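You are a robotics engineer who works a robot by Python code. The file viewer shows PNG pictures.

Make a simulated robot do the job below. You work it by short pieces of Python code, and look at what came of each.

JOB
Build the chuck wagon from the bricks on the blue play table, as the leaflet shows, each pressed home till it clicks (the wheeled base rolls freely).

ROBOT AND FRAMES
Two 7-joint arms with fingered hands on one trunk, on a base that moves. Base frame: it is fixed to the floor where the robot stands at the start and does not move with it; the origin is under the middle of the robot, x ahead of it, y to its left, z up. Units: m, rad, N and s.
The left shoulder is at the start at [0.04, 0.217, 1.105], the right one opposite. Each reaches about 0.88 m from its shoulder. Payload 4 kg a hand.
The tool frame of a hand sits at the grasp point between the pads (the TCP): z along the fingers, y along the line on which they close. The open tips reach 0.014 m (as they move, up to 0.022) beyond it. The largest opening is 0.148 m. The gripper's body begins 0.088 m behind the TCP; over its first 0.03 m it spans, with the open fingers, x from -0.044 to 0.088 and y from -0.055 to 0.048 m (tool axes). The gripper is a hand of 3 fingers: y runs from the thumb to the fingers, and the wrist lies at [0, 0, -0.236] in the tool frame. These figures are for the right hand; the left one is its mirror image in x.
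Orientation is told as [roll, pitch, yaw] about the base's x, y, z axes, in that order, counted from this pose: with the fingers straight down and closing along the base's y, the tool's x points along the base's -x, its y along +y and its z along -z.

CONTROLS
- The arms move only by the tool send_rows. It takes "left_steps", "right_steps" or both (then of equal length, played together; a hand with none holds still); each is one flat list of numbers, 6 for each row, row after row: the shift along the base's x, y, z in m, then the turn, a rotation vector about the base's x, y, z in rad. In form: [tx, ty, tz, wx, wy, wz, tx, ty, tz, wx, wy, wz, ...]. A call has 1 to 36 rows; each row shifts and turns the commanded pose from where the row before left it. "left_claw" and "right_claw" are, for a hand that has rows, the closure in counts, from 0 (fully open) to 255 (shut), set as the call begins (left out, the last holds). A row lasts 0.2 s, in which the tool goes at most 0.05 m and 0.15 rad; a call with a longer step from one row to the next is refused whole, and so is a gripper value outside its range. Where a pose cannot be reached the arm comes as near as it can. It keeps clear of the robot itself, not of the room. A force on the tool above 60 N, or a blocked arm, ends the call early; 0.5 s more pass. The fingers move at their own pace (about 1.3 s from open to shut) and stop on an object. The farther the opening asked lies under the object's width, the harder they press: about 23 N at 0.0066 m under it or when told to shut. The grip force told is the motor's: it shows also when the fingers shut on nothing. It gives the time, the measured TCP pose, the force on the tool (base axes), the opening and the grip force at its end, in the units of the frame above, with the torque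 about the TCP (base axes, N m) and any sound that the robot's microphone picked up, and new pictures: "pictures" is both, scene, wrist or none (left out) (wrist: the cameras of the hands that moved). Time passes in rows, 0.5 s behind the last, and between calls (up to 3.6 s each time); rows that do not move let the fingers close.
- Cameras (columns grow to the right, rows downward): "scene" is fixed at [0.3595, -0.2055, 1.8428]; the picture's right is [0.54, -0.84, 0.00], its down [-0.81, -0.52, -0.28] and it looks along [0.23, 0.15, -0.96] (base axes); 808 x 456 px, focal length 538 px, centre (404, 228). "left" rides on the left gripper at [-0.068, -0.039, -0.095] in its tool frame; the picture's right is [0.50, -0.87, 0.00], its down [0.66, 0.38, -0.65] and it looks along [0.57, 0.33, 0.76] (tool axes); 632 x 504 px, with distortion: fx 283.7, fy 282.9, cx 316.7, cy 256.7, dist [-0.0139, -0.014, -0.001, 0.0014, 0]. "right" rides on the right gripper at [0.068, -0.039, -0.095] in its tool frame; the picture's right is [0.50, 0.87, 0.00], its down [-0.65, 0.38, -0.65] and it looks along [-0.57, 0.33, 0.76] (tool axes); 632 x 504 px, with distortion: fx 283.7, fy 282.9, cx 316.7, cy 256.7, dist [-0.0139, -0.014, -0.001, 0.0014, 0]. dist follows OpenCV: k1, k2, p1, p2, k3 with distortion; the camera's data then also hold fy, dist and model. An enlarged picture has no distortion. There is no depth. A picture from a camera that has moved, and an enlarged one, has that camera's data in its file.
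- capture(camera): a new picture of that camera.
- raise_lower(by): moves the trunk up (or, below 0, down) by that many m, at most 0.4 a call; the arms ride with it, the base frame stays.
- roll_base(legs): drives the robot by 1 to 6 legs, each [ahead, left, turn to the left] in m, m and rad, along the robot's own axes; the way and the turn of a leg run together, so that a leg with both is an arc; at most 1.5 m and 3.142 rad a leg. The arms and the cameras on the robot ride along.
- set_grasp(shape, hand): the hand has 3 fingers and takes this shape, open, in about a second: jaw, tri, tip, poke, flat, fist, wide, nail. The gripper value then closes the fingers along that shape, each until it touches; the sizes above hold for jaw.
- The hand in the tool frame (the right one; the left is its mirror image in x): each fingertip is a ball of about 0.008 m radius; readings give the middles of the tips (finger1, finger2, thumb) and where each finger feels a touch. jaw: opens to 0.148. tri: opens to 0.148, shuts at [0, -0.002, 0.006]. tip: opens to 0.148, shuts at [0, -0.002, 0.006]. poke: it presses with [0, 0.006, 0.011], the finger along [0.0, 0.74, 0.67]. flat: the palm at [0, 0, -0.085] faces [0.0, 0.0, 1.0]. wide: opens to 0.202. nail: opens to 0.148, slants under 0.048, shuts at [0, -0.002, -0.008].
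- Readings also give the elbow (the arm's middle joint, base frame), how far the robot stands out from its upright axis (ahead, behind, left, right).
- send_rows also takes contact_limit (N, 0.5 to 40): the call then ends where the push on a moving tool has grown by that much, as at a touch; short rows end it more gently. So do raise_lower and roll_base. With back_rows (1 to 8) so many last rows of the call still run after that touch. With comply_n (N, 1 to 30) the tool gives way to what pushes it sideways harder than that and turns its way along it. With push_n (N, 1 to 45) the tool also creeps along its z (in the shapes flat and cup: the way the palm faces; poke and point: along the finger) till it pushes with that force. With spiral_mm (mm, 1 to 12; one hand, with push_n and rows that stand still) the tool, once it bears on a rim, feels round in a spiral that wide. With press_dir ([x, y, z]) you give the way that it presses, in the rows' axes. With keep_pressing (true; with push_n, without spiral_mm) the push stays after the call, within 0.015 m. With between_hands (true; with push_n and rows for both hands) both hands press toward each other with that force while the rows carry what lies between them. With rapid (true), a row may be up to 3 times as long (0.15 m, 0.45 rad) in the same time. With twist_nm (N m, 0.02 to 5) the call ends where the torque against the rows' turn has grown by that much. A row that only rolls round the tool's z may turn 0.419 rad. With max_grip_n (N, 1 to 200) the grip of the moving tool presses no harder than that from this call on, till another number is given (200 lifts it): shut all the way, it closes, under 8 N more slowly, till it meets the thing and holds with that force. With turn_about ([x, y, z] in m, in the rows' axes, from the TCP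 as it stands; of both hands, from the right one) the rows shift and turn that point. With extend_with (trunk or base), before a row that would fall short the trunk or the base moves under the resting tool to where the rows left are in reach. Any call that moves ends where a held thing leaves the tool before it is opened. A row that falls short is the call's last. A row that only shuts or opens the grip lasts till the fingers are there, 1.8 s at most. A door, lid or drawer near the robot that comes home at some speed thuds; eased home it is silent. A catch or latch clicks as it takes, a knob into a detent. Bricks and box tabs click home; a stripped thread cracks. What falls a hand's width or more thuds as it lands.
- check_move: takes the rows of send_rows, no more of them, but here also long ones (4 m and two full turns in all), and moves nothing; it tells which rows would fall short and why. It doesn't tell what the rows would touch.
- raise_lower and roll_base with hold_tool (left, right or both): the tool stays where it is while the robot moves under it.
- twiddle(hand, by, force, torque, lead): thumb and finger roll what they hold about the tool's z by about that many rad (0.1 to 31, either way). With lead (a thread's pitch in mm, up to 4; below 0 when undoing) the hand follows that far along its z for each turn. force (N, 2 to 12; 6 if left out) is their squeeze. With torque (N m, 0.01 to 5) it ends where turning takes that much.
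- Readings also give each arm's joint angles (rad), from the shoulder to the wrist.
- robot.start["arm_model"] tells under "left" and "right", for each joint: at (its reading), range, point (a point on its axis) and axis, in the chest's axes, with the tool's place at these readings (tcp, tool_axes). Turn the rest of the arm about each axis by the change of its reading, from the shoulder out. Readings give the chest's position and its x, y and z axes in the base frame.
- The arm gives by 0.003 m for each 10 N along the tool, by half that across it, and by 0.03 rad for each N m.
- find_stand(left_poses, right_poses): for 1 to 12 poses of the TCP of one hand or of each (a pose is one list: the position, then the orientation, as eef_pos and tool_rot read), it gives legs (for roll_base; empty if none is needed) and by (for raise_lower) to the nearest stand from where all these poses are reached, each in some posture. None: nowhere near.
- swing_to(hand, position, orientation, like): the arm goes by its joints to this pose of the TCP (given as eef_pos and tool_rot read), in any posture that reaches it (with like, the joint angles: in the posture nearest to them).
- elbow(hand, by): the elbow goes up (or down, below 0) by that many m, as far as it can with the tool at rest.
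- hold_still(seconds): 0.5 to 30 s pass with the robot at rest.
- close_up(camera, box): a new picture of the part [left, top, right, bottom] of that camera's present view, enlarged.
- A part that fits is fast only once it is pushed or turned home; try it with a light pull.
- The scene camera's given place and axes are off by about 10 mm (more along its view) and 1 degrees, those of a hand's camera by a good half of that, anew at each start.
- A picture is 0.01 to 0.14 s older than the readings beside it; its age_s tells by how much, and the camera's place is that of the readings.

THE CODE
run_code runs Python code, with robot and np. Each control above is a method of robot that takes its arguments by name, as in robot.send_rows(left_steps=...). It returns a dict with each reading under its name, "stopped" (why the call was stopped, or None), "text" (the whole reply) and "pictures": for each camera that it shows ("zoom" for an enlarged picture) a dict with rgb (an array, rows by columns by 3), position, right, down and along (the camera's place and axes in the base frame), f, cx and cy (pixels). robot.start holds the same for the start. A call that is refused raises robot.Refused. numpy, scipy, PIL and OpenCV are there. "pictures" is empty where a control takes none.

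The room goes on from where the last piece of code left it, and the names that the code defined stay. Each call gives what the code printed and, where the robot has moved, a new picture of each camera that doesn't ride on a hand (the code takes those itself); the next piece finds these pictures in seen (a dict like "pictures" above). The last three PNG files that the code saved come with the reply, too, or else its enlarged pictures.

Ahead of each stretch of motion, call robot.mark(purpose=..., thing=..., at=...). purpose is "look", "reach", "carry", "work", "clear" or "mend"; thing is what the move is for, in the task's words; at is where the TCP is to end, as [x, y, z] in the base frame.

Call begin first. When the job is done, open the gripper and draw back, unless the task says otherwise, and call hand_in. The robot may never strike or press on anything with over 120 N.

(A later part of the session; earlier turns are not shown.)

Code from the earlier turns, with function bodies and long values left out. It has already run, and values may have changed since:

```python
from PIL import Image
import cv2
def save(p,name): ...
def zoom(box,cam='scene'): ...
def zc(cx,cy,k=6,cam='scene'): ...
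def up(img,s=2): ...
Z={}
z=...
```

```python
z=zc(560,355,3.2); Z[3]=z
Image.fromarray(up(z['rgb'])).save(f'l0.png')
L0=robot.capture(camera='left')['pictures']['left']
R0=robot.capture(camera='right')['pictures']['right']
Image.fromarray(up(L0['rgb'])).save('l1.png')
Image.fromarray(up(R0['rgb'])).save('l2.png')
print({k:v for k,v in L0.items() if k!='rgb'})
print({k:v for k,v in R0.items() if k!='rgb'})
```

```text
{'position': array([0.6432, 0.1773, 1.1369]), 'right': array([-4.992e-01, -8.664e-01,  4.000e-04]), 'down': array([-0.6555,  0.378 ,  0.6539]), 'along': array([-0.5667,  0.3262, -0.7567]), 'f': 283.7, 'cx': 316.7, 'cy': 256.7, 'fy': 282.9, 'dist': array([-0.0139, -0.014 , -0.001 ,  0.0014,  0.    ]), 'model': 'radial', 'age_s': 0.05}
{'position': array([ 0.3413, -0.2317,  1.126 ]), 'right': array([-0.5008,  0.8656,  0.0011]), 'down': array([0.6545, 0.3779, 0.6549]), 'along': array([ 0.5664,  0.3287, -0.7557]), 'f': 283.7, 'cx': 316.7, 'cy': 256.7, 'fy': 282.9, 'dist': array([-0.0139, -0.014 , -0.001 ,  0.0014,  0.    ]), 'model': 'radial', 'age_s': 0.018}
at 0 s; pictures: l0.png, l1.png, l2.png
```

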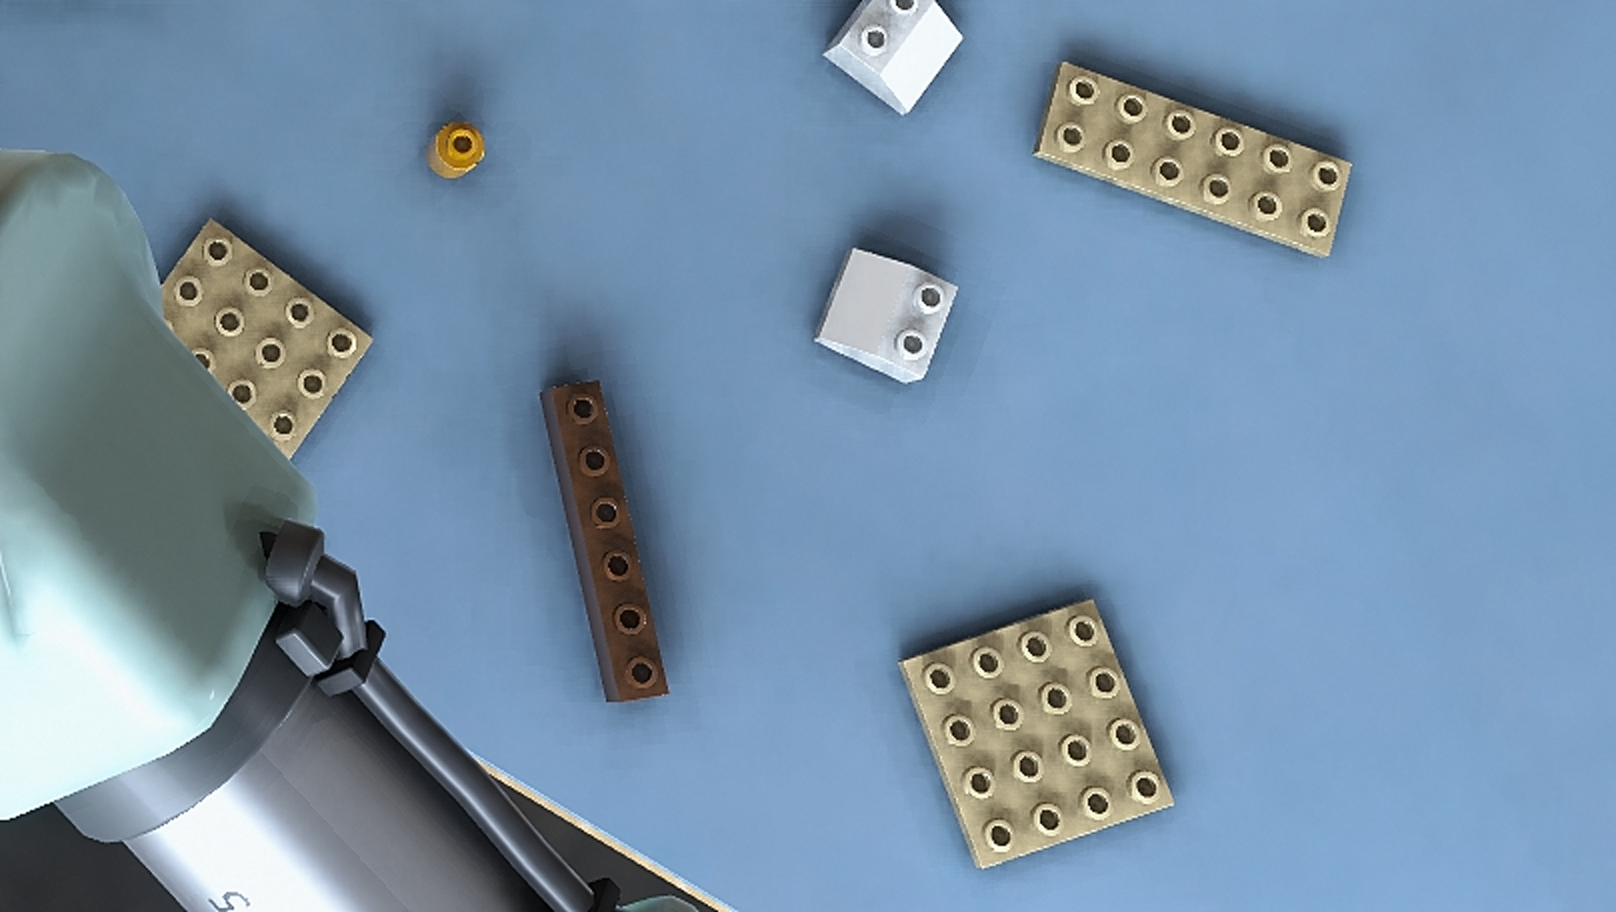

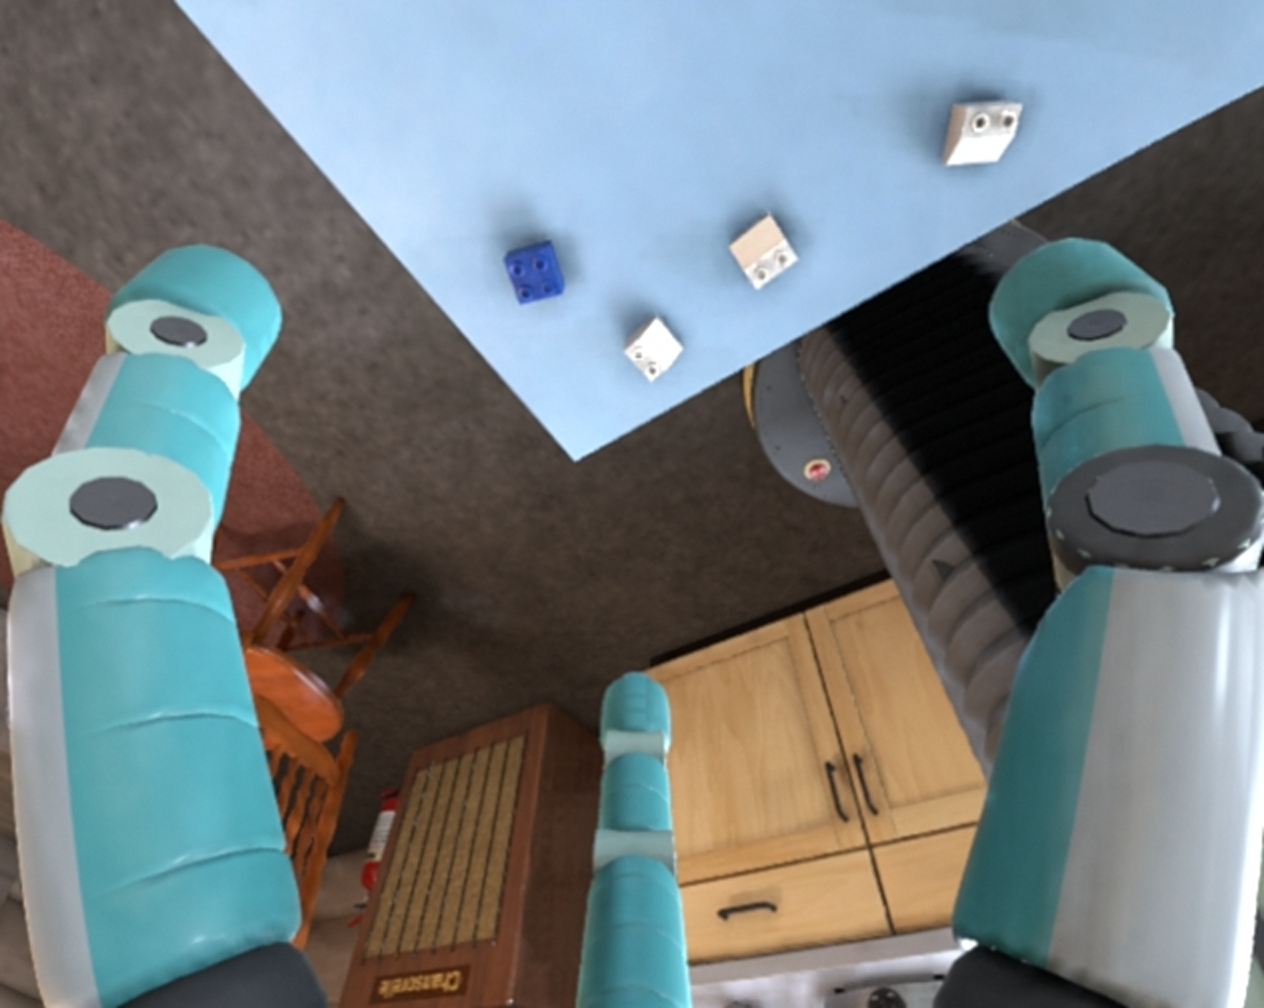

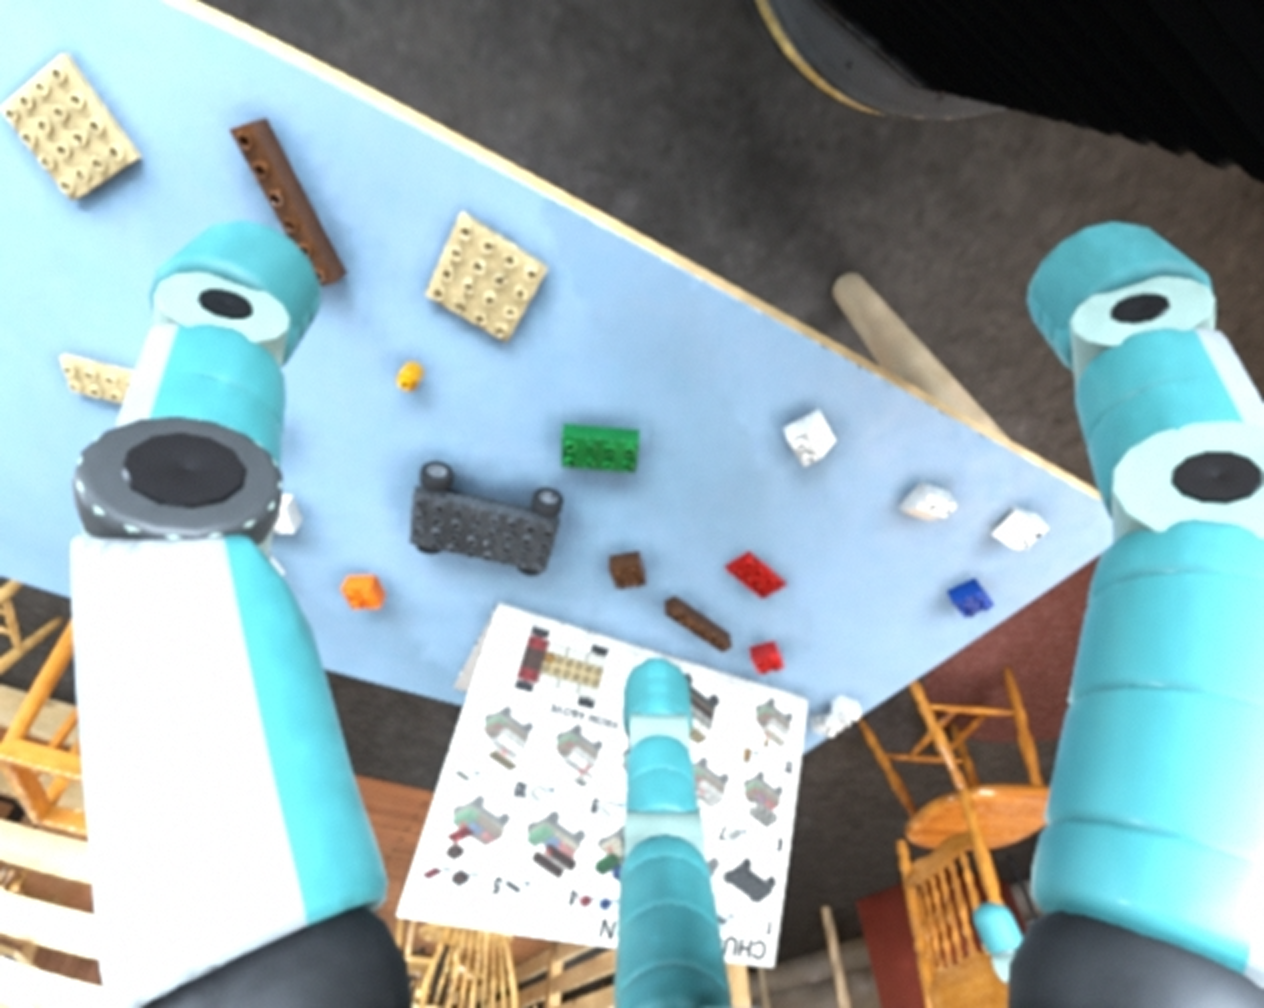

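```python
zs_base=zc(489,238,6)
zr_base=zc(243,260,6,'right')
print({k:v for k,v in zr_base.items() if k!='rgb'},zr_base['rgb'].shape)
Image.fromarray(up(zs_base['rgb'])).save('l0.png')
Image.fromarray(up(zr_base['rgb'])).save('l1.png')
zr_pl=zc(243,140,6,'right')
Image.fromarray(up(zr_pl['rgb'])).save('l2.png')
import os,sys,time
print(os.getcwd(), os.cpu_count())
```

```text
{'position': array([ 0.3413, -0.2317,  1.126 ]), 'right': array([-0.5008,  0.8656,  0.0011]), 'down': array([0.6545, 0.3779, 0.6549]), 'along': array([ 0.5664,  0.3287, -0.7557]), 'f': 1688.4, 'cx': 756.9, 'cy': 232.0, 'age_s': 0.018} (504, 632, 3)
/workdir/runs/start0 2
at 0 s; pictures: l0.png, l1.png, l2.png
```

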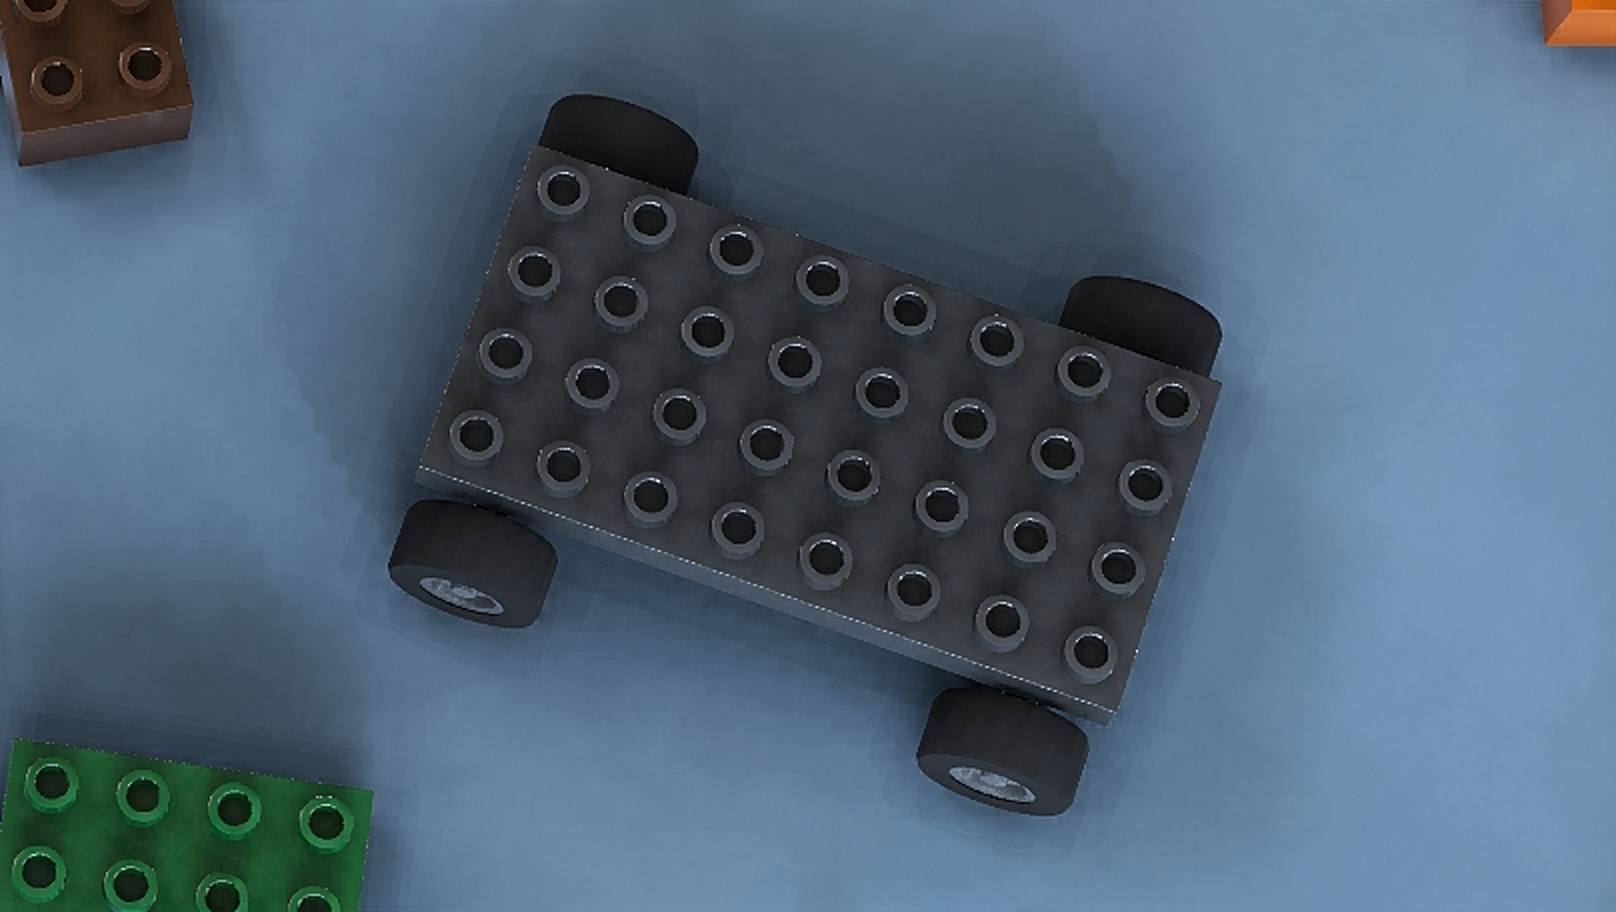

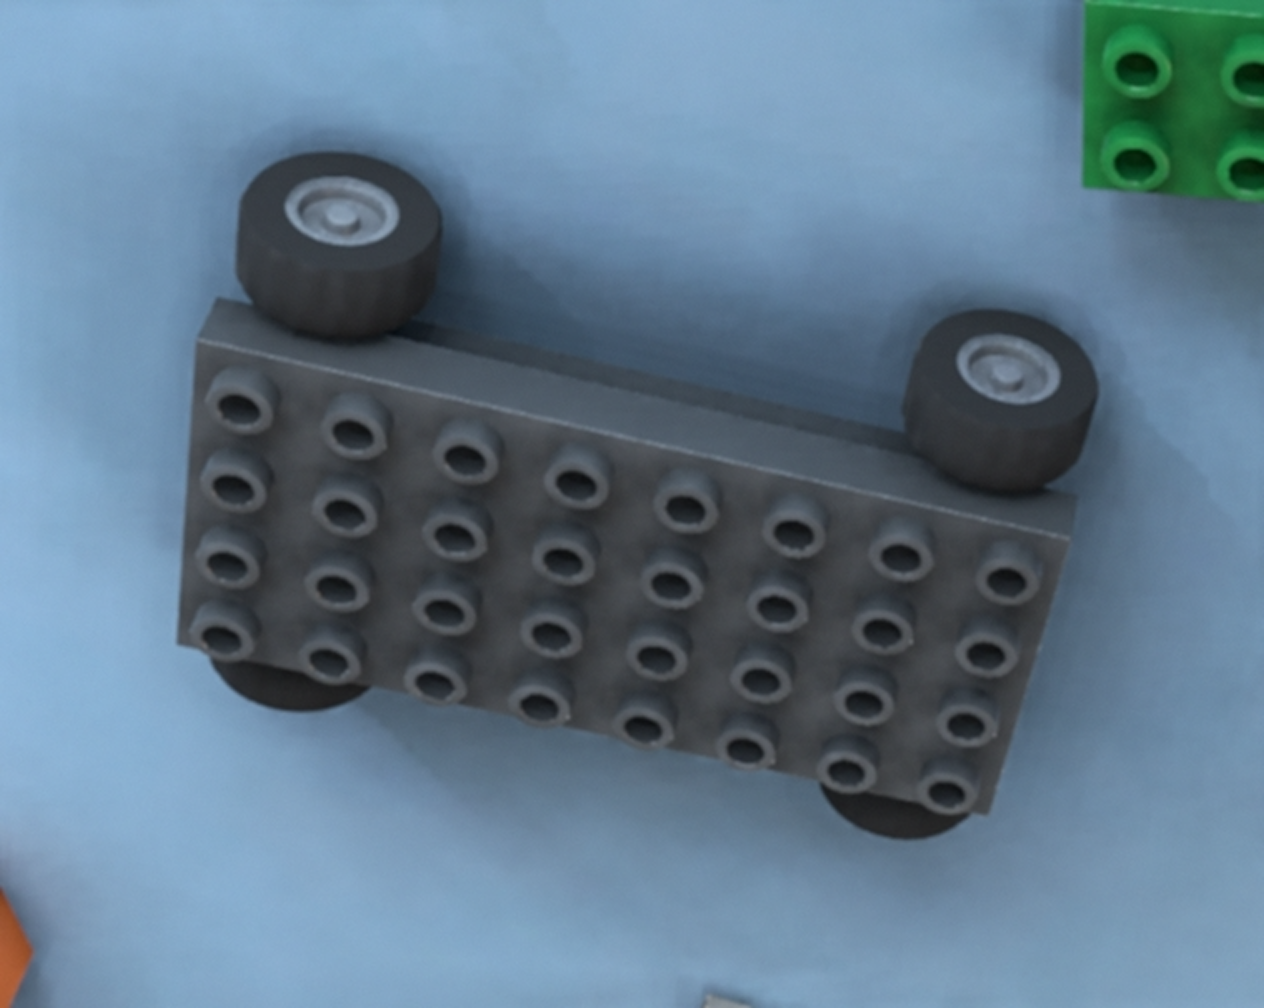

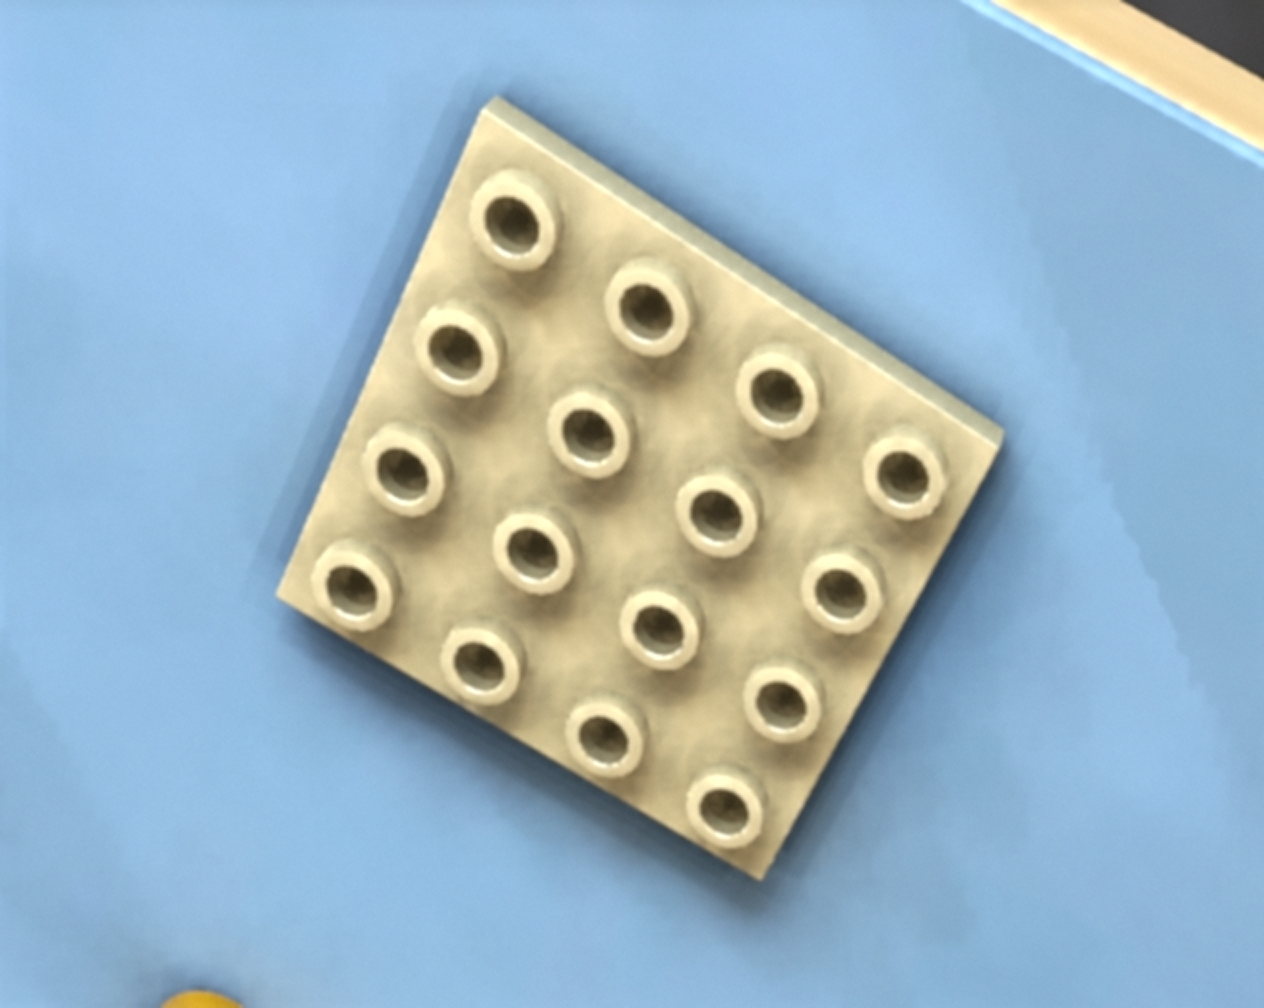

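```python
from scipy.spatial.transform import Rotation as Rot
from scipy.optimize import least_squares, minimize
np.set_printoptions(precision=4,suppress=True,linewidth=160)
def camR(p):
    M=np.array([p['right'],p['down'],p['along']],float).T
    U,_,Vt=np.linalg.svd(M); return U@Vt
def ray(p,uv):
    d=camR(p)@np.array([(uv[0]-p['cx'])/p['f'],(uv[1]-p['cy'])/p.get('fy',p['f']),1.0])
    return np.array(p['position']),d/np.linalg.norm(d)
def tri(rs):
    A=np.zeros((3,3));b=np.zeros(3)
    for o,d in rs:
        M=np.eye(3)-np.outer(d,d);A+=M;b+=M@o
    X=np.linalg.solve(A,b)
    return X,[np.linalg.norm(np.cross(X-o,d)) for o,d in rs]
S=[(1090,652),(477,435),(1172,402),(563,187)]
Rr=[(239,406),(1008,580),(221,637),(947,793)]
P=[]
for s,r in zip(S,Rr):
    X,e=tri([ray(zs_base,np.array(s)/2),ray(zr_base,np.array(r)/2)]);print(X,e);P.append(X)
print(np.linalg.norm(P[0]-P[1])/7,np.linalg.norm(P[2]-P[3])/7,np.linalg.norm(P[0]-P[2])/3)
def pnp(p,obj,uv):
    K=np.array([[p['f'],0,p['cx']],[0,p['f'],p['cy']],[0,0,1]])
    ok,rv,tv=cv2.solvePnP(np.array(obj,float),np.array(uv,float),K,None,flags=cv2.SOLVEPNP_IPPE)
    return camR(p)@tv.ravel()+p['position'], camR(p)@cv2.Rodrigues(rv)[0]
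obj=np.array([[3.5,-1.5,0],[-3.5,-1.5,0],[3.5,1.5,0],[-3.5,1.5,0]])*0.016
print(pnp(zs_base,obj,np.array(S)/2)); print(pnp(zr_base,obj,np.array(Rr)/2))
print(robot.start['text'])
```

```text
[ 0.6985 -0.2433  0.7588] [np.float64(0.00942359362782975), np.float64(0.00942359362782979)]
[ 0.6691 -0.1363  0.7678] [np.float64(0.008822440420094117), np.float64(0.008822440420094167)]
[ 0.7449 -0.2328  0.7589] [np.float64(0.00966901396401948), np.float64(0.00966901396401951)]
[ 0.7163 -0.1253  0.766 ] [np.float64(0.008890694164491638), np.float64(0.008890694164491689)]
0.01590549175434829 0.015920310845185255 0.015859986532159233
(array([ 0.7114, -0.1931,  0.756 ]), array([[ 0.219 ,  0.9757, -0.0034],
       [-0.9757,  0.219 , -0.0105],
       [-0.0095,  0.0057,  0.9999]]))
(array([ 0.7122, -0.174 ,  0.7554]), array([[ 0.2243,  0.9745,  0.0026],
       [-0.9744,  0.2243, -0.0119],
       [-0.0122,  0.0002,  0.9999]]))
t: 0.0
left_eef_pos: [0.5753, 0.2142, 1.0442]
left_tool_rot: [0.0, 0.0, -0.001]
left_wrist_force: [0.2, -0.7, -0.1]
left_ft_torque: [-0.02, 0.0, 0.01]
left_opening: 0.1479
left_gripper_force: 0.1
left_shape: jaw
left_fingertips: [[-0.071, 0.0411, 0.0065], [0.0715, 0.0409, 0.0058], [-0.0002, -0.0819, 0.0064]]
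left_joint angles: [2.019, 0.518, -1.819, 1.251, -1.897, 2.061, -1.559]
left_elbow: [0.3439, 0.3738, 1.2406]
right_eef_pos: [0.409, -0.1923, 1.0332]
right_tool_rot: [0.0, 0.002, -0.001]
right_wrist_force: [-0.3, 0.0, -0.3]
right_ft_torque: [-0.01, 0.04, -0.01]
right_opening: 0.1479
right_gripper_force: 0.0
right_shape: jaw
right_fingertips: [[0.0708, 0.0418, 0.0059], [-0.0712, 0.041, 0.0067], [-0.0002, -0.0828, 0.0063]]
right_joint angles: [1.808, 0.744, -1.311, 2.018, -2.11, 2.37, 2.03]
right_elbow: [0.3204, -0.4416, 1.1812]
trunk travel left (down, up): [-0.275, 0.231]
robot x, y, heading: [-0.0012, -0.0007, -0.001]
stands out: [0.67, 0.276, 0.448, 0.513]
chest position: [0.0037, -0.0001, 1.1046]
chest axes: [[1.0, 0.0, -0.0047], [0.0, 1.0, 0.0002], [0.0047, -0.0002, 1.0]]
at 0 s; pictures: none, as the robot has not moved
```

```python
src=r'''
import numpy as np, cv2
from scipy.spatial.transform import Rotation as Rot
from scipy.optimize import least_squares
from scipy.ndimage import map_coordinates, gaussian_filter
from PIL import Image
PIT=0.016
D=dict(hb=0.0192,hp=0.0064,hs=0.0045,ro=0.0047,ri=0.003,g=0.0001,lip=0.004,hbase=0.0096,ha=0.0192,rr=0.0078,flat=0.016)
KINDS={'p44':(4,4,'hp'),'p24':(4,2,'hp'),'p26':(6,2,'hp'),'b22':(2,2,'hb'),'b24':(4,2,'hb'),'b16':(6,1,'hb'),
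       'arch':(4,2,'ha'),'slope':(2,2,'hb'),'round':(1,1,'hb'),'base':(8,4,'hbase')}
def Rz(a): 
    c,s=np.cos(a),np.sin(a); return np.array([[c,-s,0],[s,c,0],[0,0,1.]])
def T_(R,t):
    T=np.eye(4);T[:3,:3]=R;T[:3,3]=t;return T
def Txy(x,y,z,a): return T_(Rz(a),[x,y,z])
def inv(T): return T_(T[:3,:3].T,-T[:3,:3].T@T[:3,3])
def ap(T,P): return np.asarray(P)@T[:3,:3].T+T[:3,3]
def dT(v): return T_(Rot.from_rotvec(v[3:6]).as_matrix(),v[:3])
def yaw(T): return np.arctan2(T[1,0],T[0,0])
def height(kind,d=None): return (d or D)[KINDS[kind][2]]
def studs(kind,d=None):
    nx,ny,hk=KINDS[kind]
    S=[((i-(nx-1)/2)*PIT,(j-(ny-1)/2)*PIT) for i in range(nx) for j in range(ny)]
    if kind=='slope': S=[s for s in S if s[1]>0]
    return np.array(S)
def samples(kind,d=None,nc=16,step=0.003):
    d=d or D
    nx,ny,hk=KINDS[kind];h=d[hk];a=nx*PIT/2-d['g'];b=ny*PIT/2-d['g']
    P=[];T=[];L=[]
    def seg(p,q,lab,n):
        p=np.array(p,float);q=np.array(q,float)
        for t in (np.arange(n)+0.5)/n*0.9+0.05:
            P.append(p+(q-p)*t);T.append((q-p)/np.linalg.norm(q-p));L.append(lab)
    def circ(c,r,z,lab,n):
        for t in np.arange(n)*2*np.pi/n:
            P.append([c[0]+r*np.cos(t),c[1]+r*np.sin(t),z]);T.append([-np.sin(t),np.cos(t),0]);L.append(lab)
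    for s in studs(kind):
        circ(s,d['ro'],h+d['hs'],0,nc);circ(s,d['ri'],h+d['hs'],1,nc)
    na=int(nx*PIT/step);nb=int(ny*PIT/step);nh=2 if hk in('hp','hbase') else 5
    if kind=='round':
        circ((0,0),d['rr'],h,2,32);circ((0,0),d['rr'],0,3,32)
    elif kind=='slope':
        y0=ny*PIT/2-d['flat'];l=d['lip']
        seg((-a,b,h),(a,b,h),2,na);seg((-a,y0,h),(a,y0,h),2,na);seg((-a,-b,l),(a,-b,l),2,na)
        seg((-a,b,0),(a,b,0),3,na);seg((-a,-b,0),(a,-b,0),3,na)
        for s in(-a,a):
            seg((s,y0,h),(s,b,h),2,5);seg((s,y0,h),(s,-b,l),2,7);seg((s,-b,0),(s,b,0),3,nb);seg((s,b,0),(s,b,h),4,5);seg((s,-b,0),(s,-b,l),4,2)
    else:
        for s in(-1,1):
            seg((-a,s*b,h),(a,s*b,h),2,na);seg((s*a,-b,h),(s*a,b,h),2,nb)
            seg((s*a,-b,0),(s*a,b,0),3,nb)
            if kind=='arch':
                seg((-a,s*b,0),(-PIT,s*b,0),3,5);seg((a,s*b,0),(PIT,s*b,0),3,5)
            else: seg((-a,s*b,0),(a,s*b,0),3,na)
            for s2 in(-1,1): seg((s*a,s2*b,0),(s*a,s2*b,h),4,nh)
    return np.array(P),np.array(T,float),np.array(L)
def planes(kind,d=None):
    d=d or D
    nx,ny,hk=KINDS[kind];h=d[hk];a=nx*PIT/2-d['g'];b=ny*PIT/2-d['g']
    N=[[1,0,0],[-1,0,0],[0,1,0],[0,-1,0],[0,0,1],[0,0,-1]];c=[a,a,b,b,h,0]
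    if kind=='slope':
        y0=ny*PIT/2-d['flat'];n=np.array([0,-(h-d['lip']),y0+b]);n/=np.linalg.norm(n)
        N.append(n);c.append(n@[0,y0,h])
    if kind=='round':
        N=[[np.cos(t),np.sin(t),0] for t in np.arange(16)*np.pi/8]+[[0,0,1],[0,0,-1]];c=[d['rr']*0.98]*16+[h,0]
    return np.array(N,float),np.array(c)
def occluded(Pw,C,kind,T,eps=0.00015):
    Ti=inv(T);P=ap(Ti,Pw);c=ap(Ti,C);V=c-P
    N,k=planes(kind);k=k-eps
    num=k[None]-P@N.T;den=V@N.T
    with np.errstate(divide='ignore',invalid='ignore'): t=num/den
    t0=np.max(np.where(den<0,t,-1e9),1);t1=np.min(np.where(den>0,t,1e9),1)
    occ=(np.maximum(t0,0)<np.minimum(t1,1))
    h=height(kind);S=studs(kind)
    ta=(h-P[:,2])/V[:,2];tb=(h+D['hs']-eps-P[:,2])/V[:,2]
    lo=np.maximum(np.minimum(ta,tb),0);hi=np.maximum(ta,tb)
    dd=S[None]-P[:,None,:2];v=V[:,None,:2]
    ts=np.clip((dd*v).sum(2)/((v*v).sum(2)+1e-12),lo[:,None],np.maximum(hi,lo)[:,None])
    dist=np.linalg.norm(dd-v*ts[...,None],axis=2)
    occ|=(hi>lo)&(dist<D['ro']+0.0002).any(1)
    return occ
def occ_caps(Pw,C,caps):
    occ=np.zeros(len(Pw),bool);V=C-Pw;V=V/np.linalg.norm(V,axis=1)[:,None]
    for c,r in caps:
        w=c-Pw;t=np.maximum((w*V).sum(1),0)
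        occ|=np.linalg.norm(w-V*t[:,None],axis=1)<r
    return occ
def pj(p,Pc):
    x=Pc[...,0]/Pc[...,2];y=Pc[...,1]/Pc[...,2]
    if 'dist' in p and p['dist'] is not None:
        k1,k2,p1,p2,k3=p['dist'];r2=x*x+y*y;s=1+k1*r2+k2*r2*r2
        x,y=x*s+2*p1*x*y+p2*(r2+2*x*x),y*s+p1*(r2+2*y*y)+2*p2*x*y
    return np.stack([p['cx']+p['f']*x,p['cy']+p.get('fy',p['f'])*y],-1)
def nomT(p):
    M=np.array([p['right'],p['down'],p['along']],float).T
    U,_,Vt=np.linalg.svd(M); return T_(U@Vt,p['position'])
def prep(p,sig=0.8):
    key='_g%.1f'%sig
    if key not in p:
        im=np.sqrt(p['rgb'].astype(np.float32)+4)*16
        p[key]=cv2.GaussianBlur(im,(0,0),sig)
    return p[key]
def visible(p,Tc,kind,T,others=(),caps=(),labs=None,nc=16):
    P,Tn,L=samples(kind,nc=nc);Pw=ap(T,P);C=Tc[:3,3]
    Pc=ap(inv(Tc),Pw);uv=pj(p,Pc);H,W=p['rgb'].shape[:2]
    ok=(Pc[:,2]>0.01)&(uv[:,0]>4)&(uv[:,0]<W-4)&(uv[:,1]>4)&(uv[:,1]<H-4)
    if labs is not None: ok&=np.isin(L,labs)
    idx=np.where(ok)[0]
    if len(idx)==0: return idx,P,Tn,L
    o=occluded(Pw[idx],C,kind,T)
    for k2,T2 in others: o|=occluded(Pw[idx],C,k2,T2)
    if len(caps): o|=occ_caps(Pw[idx],C,caps)
    return idx[~o],P,Tn,L
def edges(p,Tc,kind,T,k,others=(),caps=(),labs=None,thr=2.0,nc=16):
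    idx,P,Tn,L=visible(p,Tc,kind,T,others,caps,labs,nc)
    if len(idx)==0: return None
    M=inv(Tc)@T
    uv=pj(p,ap(M,P[idx]));t=pj(p,ap(M,P[idx]+1e-4*Tn[idx]))-uv
    t/=np.linalg.norm(t,axis=1)[:,None]+1e-12;n=np.stack([-t[:,1],t[:,0]],1)
    im=prep(p);s=np.arange(-k-1,k+1.01,0.25)
    prof=0
    for o in(-1,0,1):
        q=(uv+o*t)[:,None]+n[:,None]*s[None,:,None]-0.5
        prof=prof+cv2.remap(im,q[...,0].astype(np.float32),q[...,1].astype(np.float32),cv2.INTER_CUBIC,borderMode=cv2.BORDER_REPLICATE)/3
    g=np.linalg.norm(prof[:,4:]-prof[:,:-4],axis=2);s2=s[2:-2]
    pk=np.zeros_like(g,bool);pk[:,1:-1]=(g[:,1:-1]>=g[:,:-2])&(g[:,1:-1]>g[:,2:])
    sc=np.where(pk,g*np.exp(-0.5*(s2/(0.7*k))**2),0);j=sc.argmax(1);r=np.arange(len(j))
    good=(sc[r,j]>0)&(g[r,j]>thr);j=np.clip(j,1,len(s2)-2)
    a,b,c=g[r,j-1],g[r,j],g[r,j+1];off=s2[j]+0.25*np.clip(0.5*(a-c)/(a-2*b+c-1e-9),-1,1)
    w=np.clip(b/10,0.25,1)
    return dict(idx=idx[good],P=P[idx][good],L=L[idx][good],uv=(uv+n*off[:,None])[good],n=n[good],w=w[good],nvis=len(idx),kind=kind,nc=nc)
def eres(p,M,e,P=None):
    return ((pj(p,ap(M,e['P'] if P is None else P))-e['uv'])*e['n']).sum(1)
def draw(p,Tc,objs,caps=(),s=2,col=(255,0,255),occ=None):
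    im=cv2.resize(p['rgb'],None,fx=s,fy=s,interpolation=cv2.INTER_CUBIC).copy()
    al=list(objs)+list(occ or [])
    for i,(kind,T) in enumerate(objs):
        idx,P,Tn,L=visible(p,Tc,kind,T,[o for j,o in enumerate(al) if j!=i],caps)
        if len(idx)==0: continue
        for u in pj(p,ap(inv(Tc)@T,P[idx]))*s-0.5:
            cv2.circle(im,(int(u[0]*16),int(u[1]*16)),20,col,-1,cv2.LINE_AA,4)
    return im
'''
open('vis.py','w').write(src); exec(src)
zr_green=zc(300,224,6,'right')
def init_pnp(p,kind,studxy,uv):
    obj=np.array([[s[0],s[1],0] for s in studxy],float)
    t,R=pnp(p,obj,uv)
    return T_(R,t)@Txy(0,0,-(height(kind)+D['hs']),0)
Tpl=init_pnp(zr_pl,'p44',np.array([[-1.5,1.5],[1.5,1.5],[1.5,-1.5],[-1.5,-1.5]])*PIT,np.array([(512,224),(904,478),(724,810),(351,589)])/2)
Tb=init_pnp(zr_base,'base',obj[:,:2],np.array(Rr)/2)
print(Tpl,Tb)
Image.fromarray(draw(zr_pl,nomT(zr_pl),[('p44',Tpl)])).save('l0.png')
Image.fromarray(draw(zr_base,nomT(zr_base),[('base',Tb)])).save('l1.png')
Image.fromarray(up(zr_green['rgb'])).save('l2.png')
```

```text
[[ 0.0701 -0.9974  0.0144  0.5088]
 [ 0.9975  0.0701 -0.0026 -0.2527]
 [ 0.0016  0.0145  0.9999  0.7192]
 [ 0.      0.      0.      1.    ]] [[ 0.2243  0.9745  0.0026  0.7121]
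 [-0.9744  0.2243 -0.0119 -0.1738]
 [-0.0122  0.0002  0.9999  0.7413]
 [ 0.      0.      0.      1.    ]]
at 0 s; pictures: l0.png, l1.png, l2.png
```

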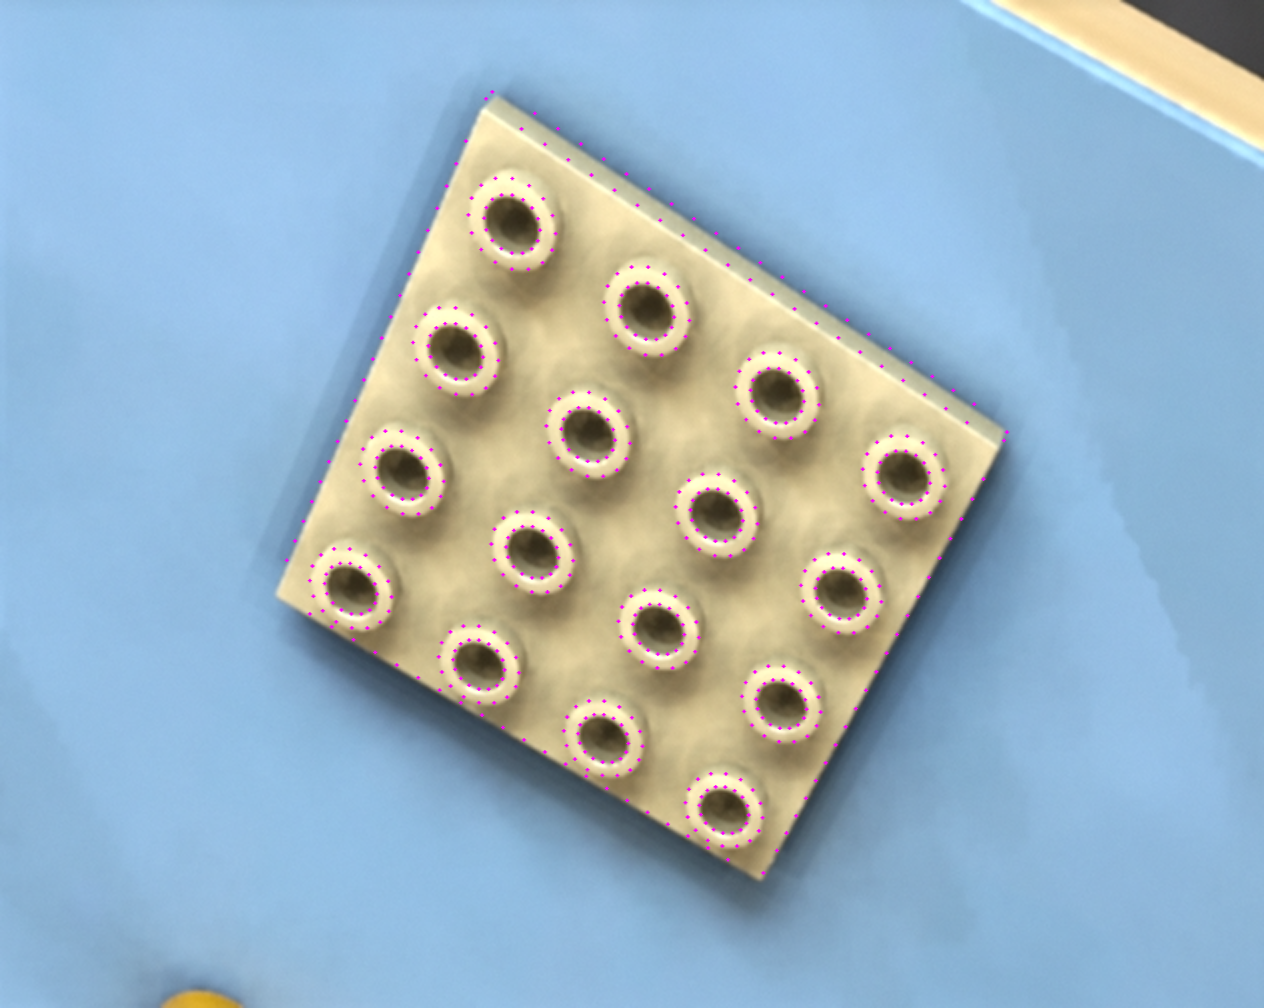

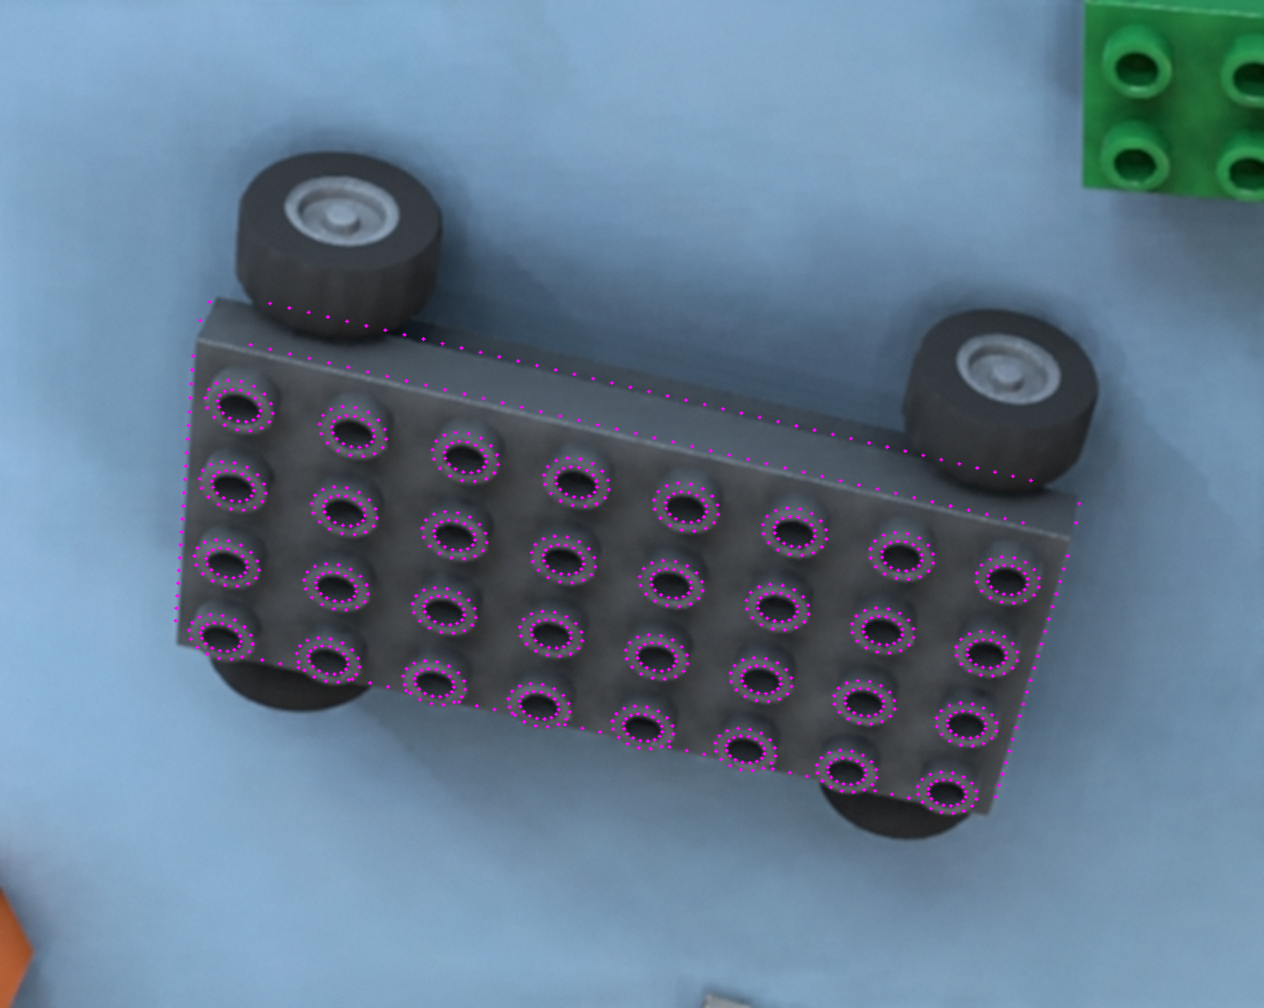

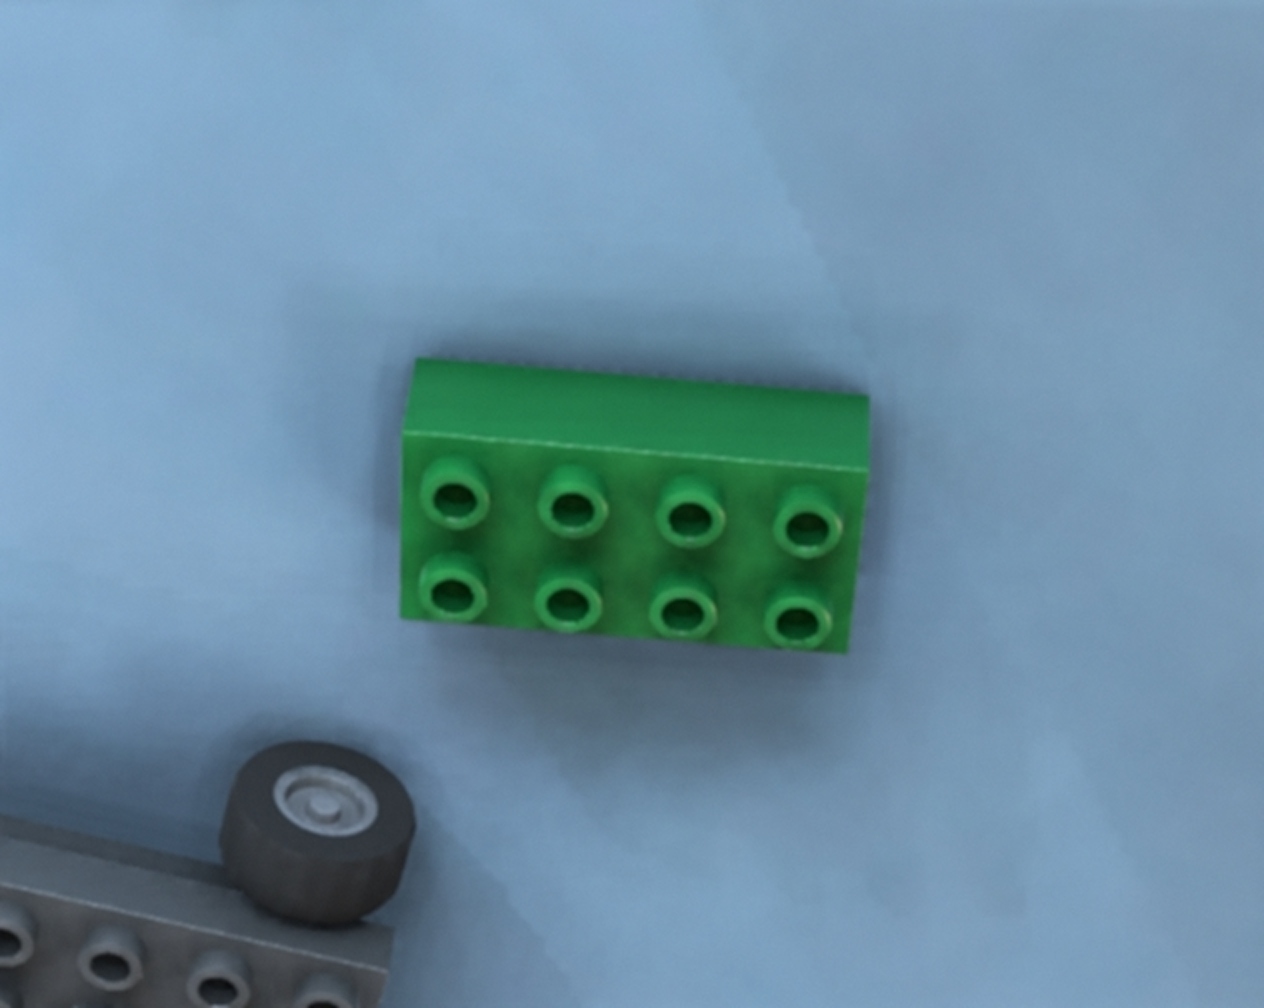

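```python
Z[4]=zc(350,125,3.5)
Image.fromarray(up(Z[4]['rgb'])).save('l0.png')
zl=zc(325,150,3,'left'); Image.fromarray(up(zl['rgb'])).save('l1.png')
zl2=zc(490,66,6,'left'); Image.fromarray(up(zl2['rgb'])).save('l2.png')
```

```text
at 0 s; pictures: l0.png, l1.png, l2.png
```

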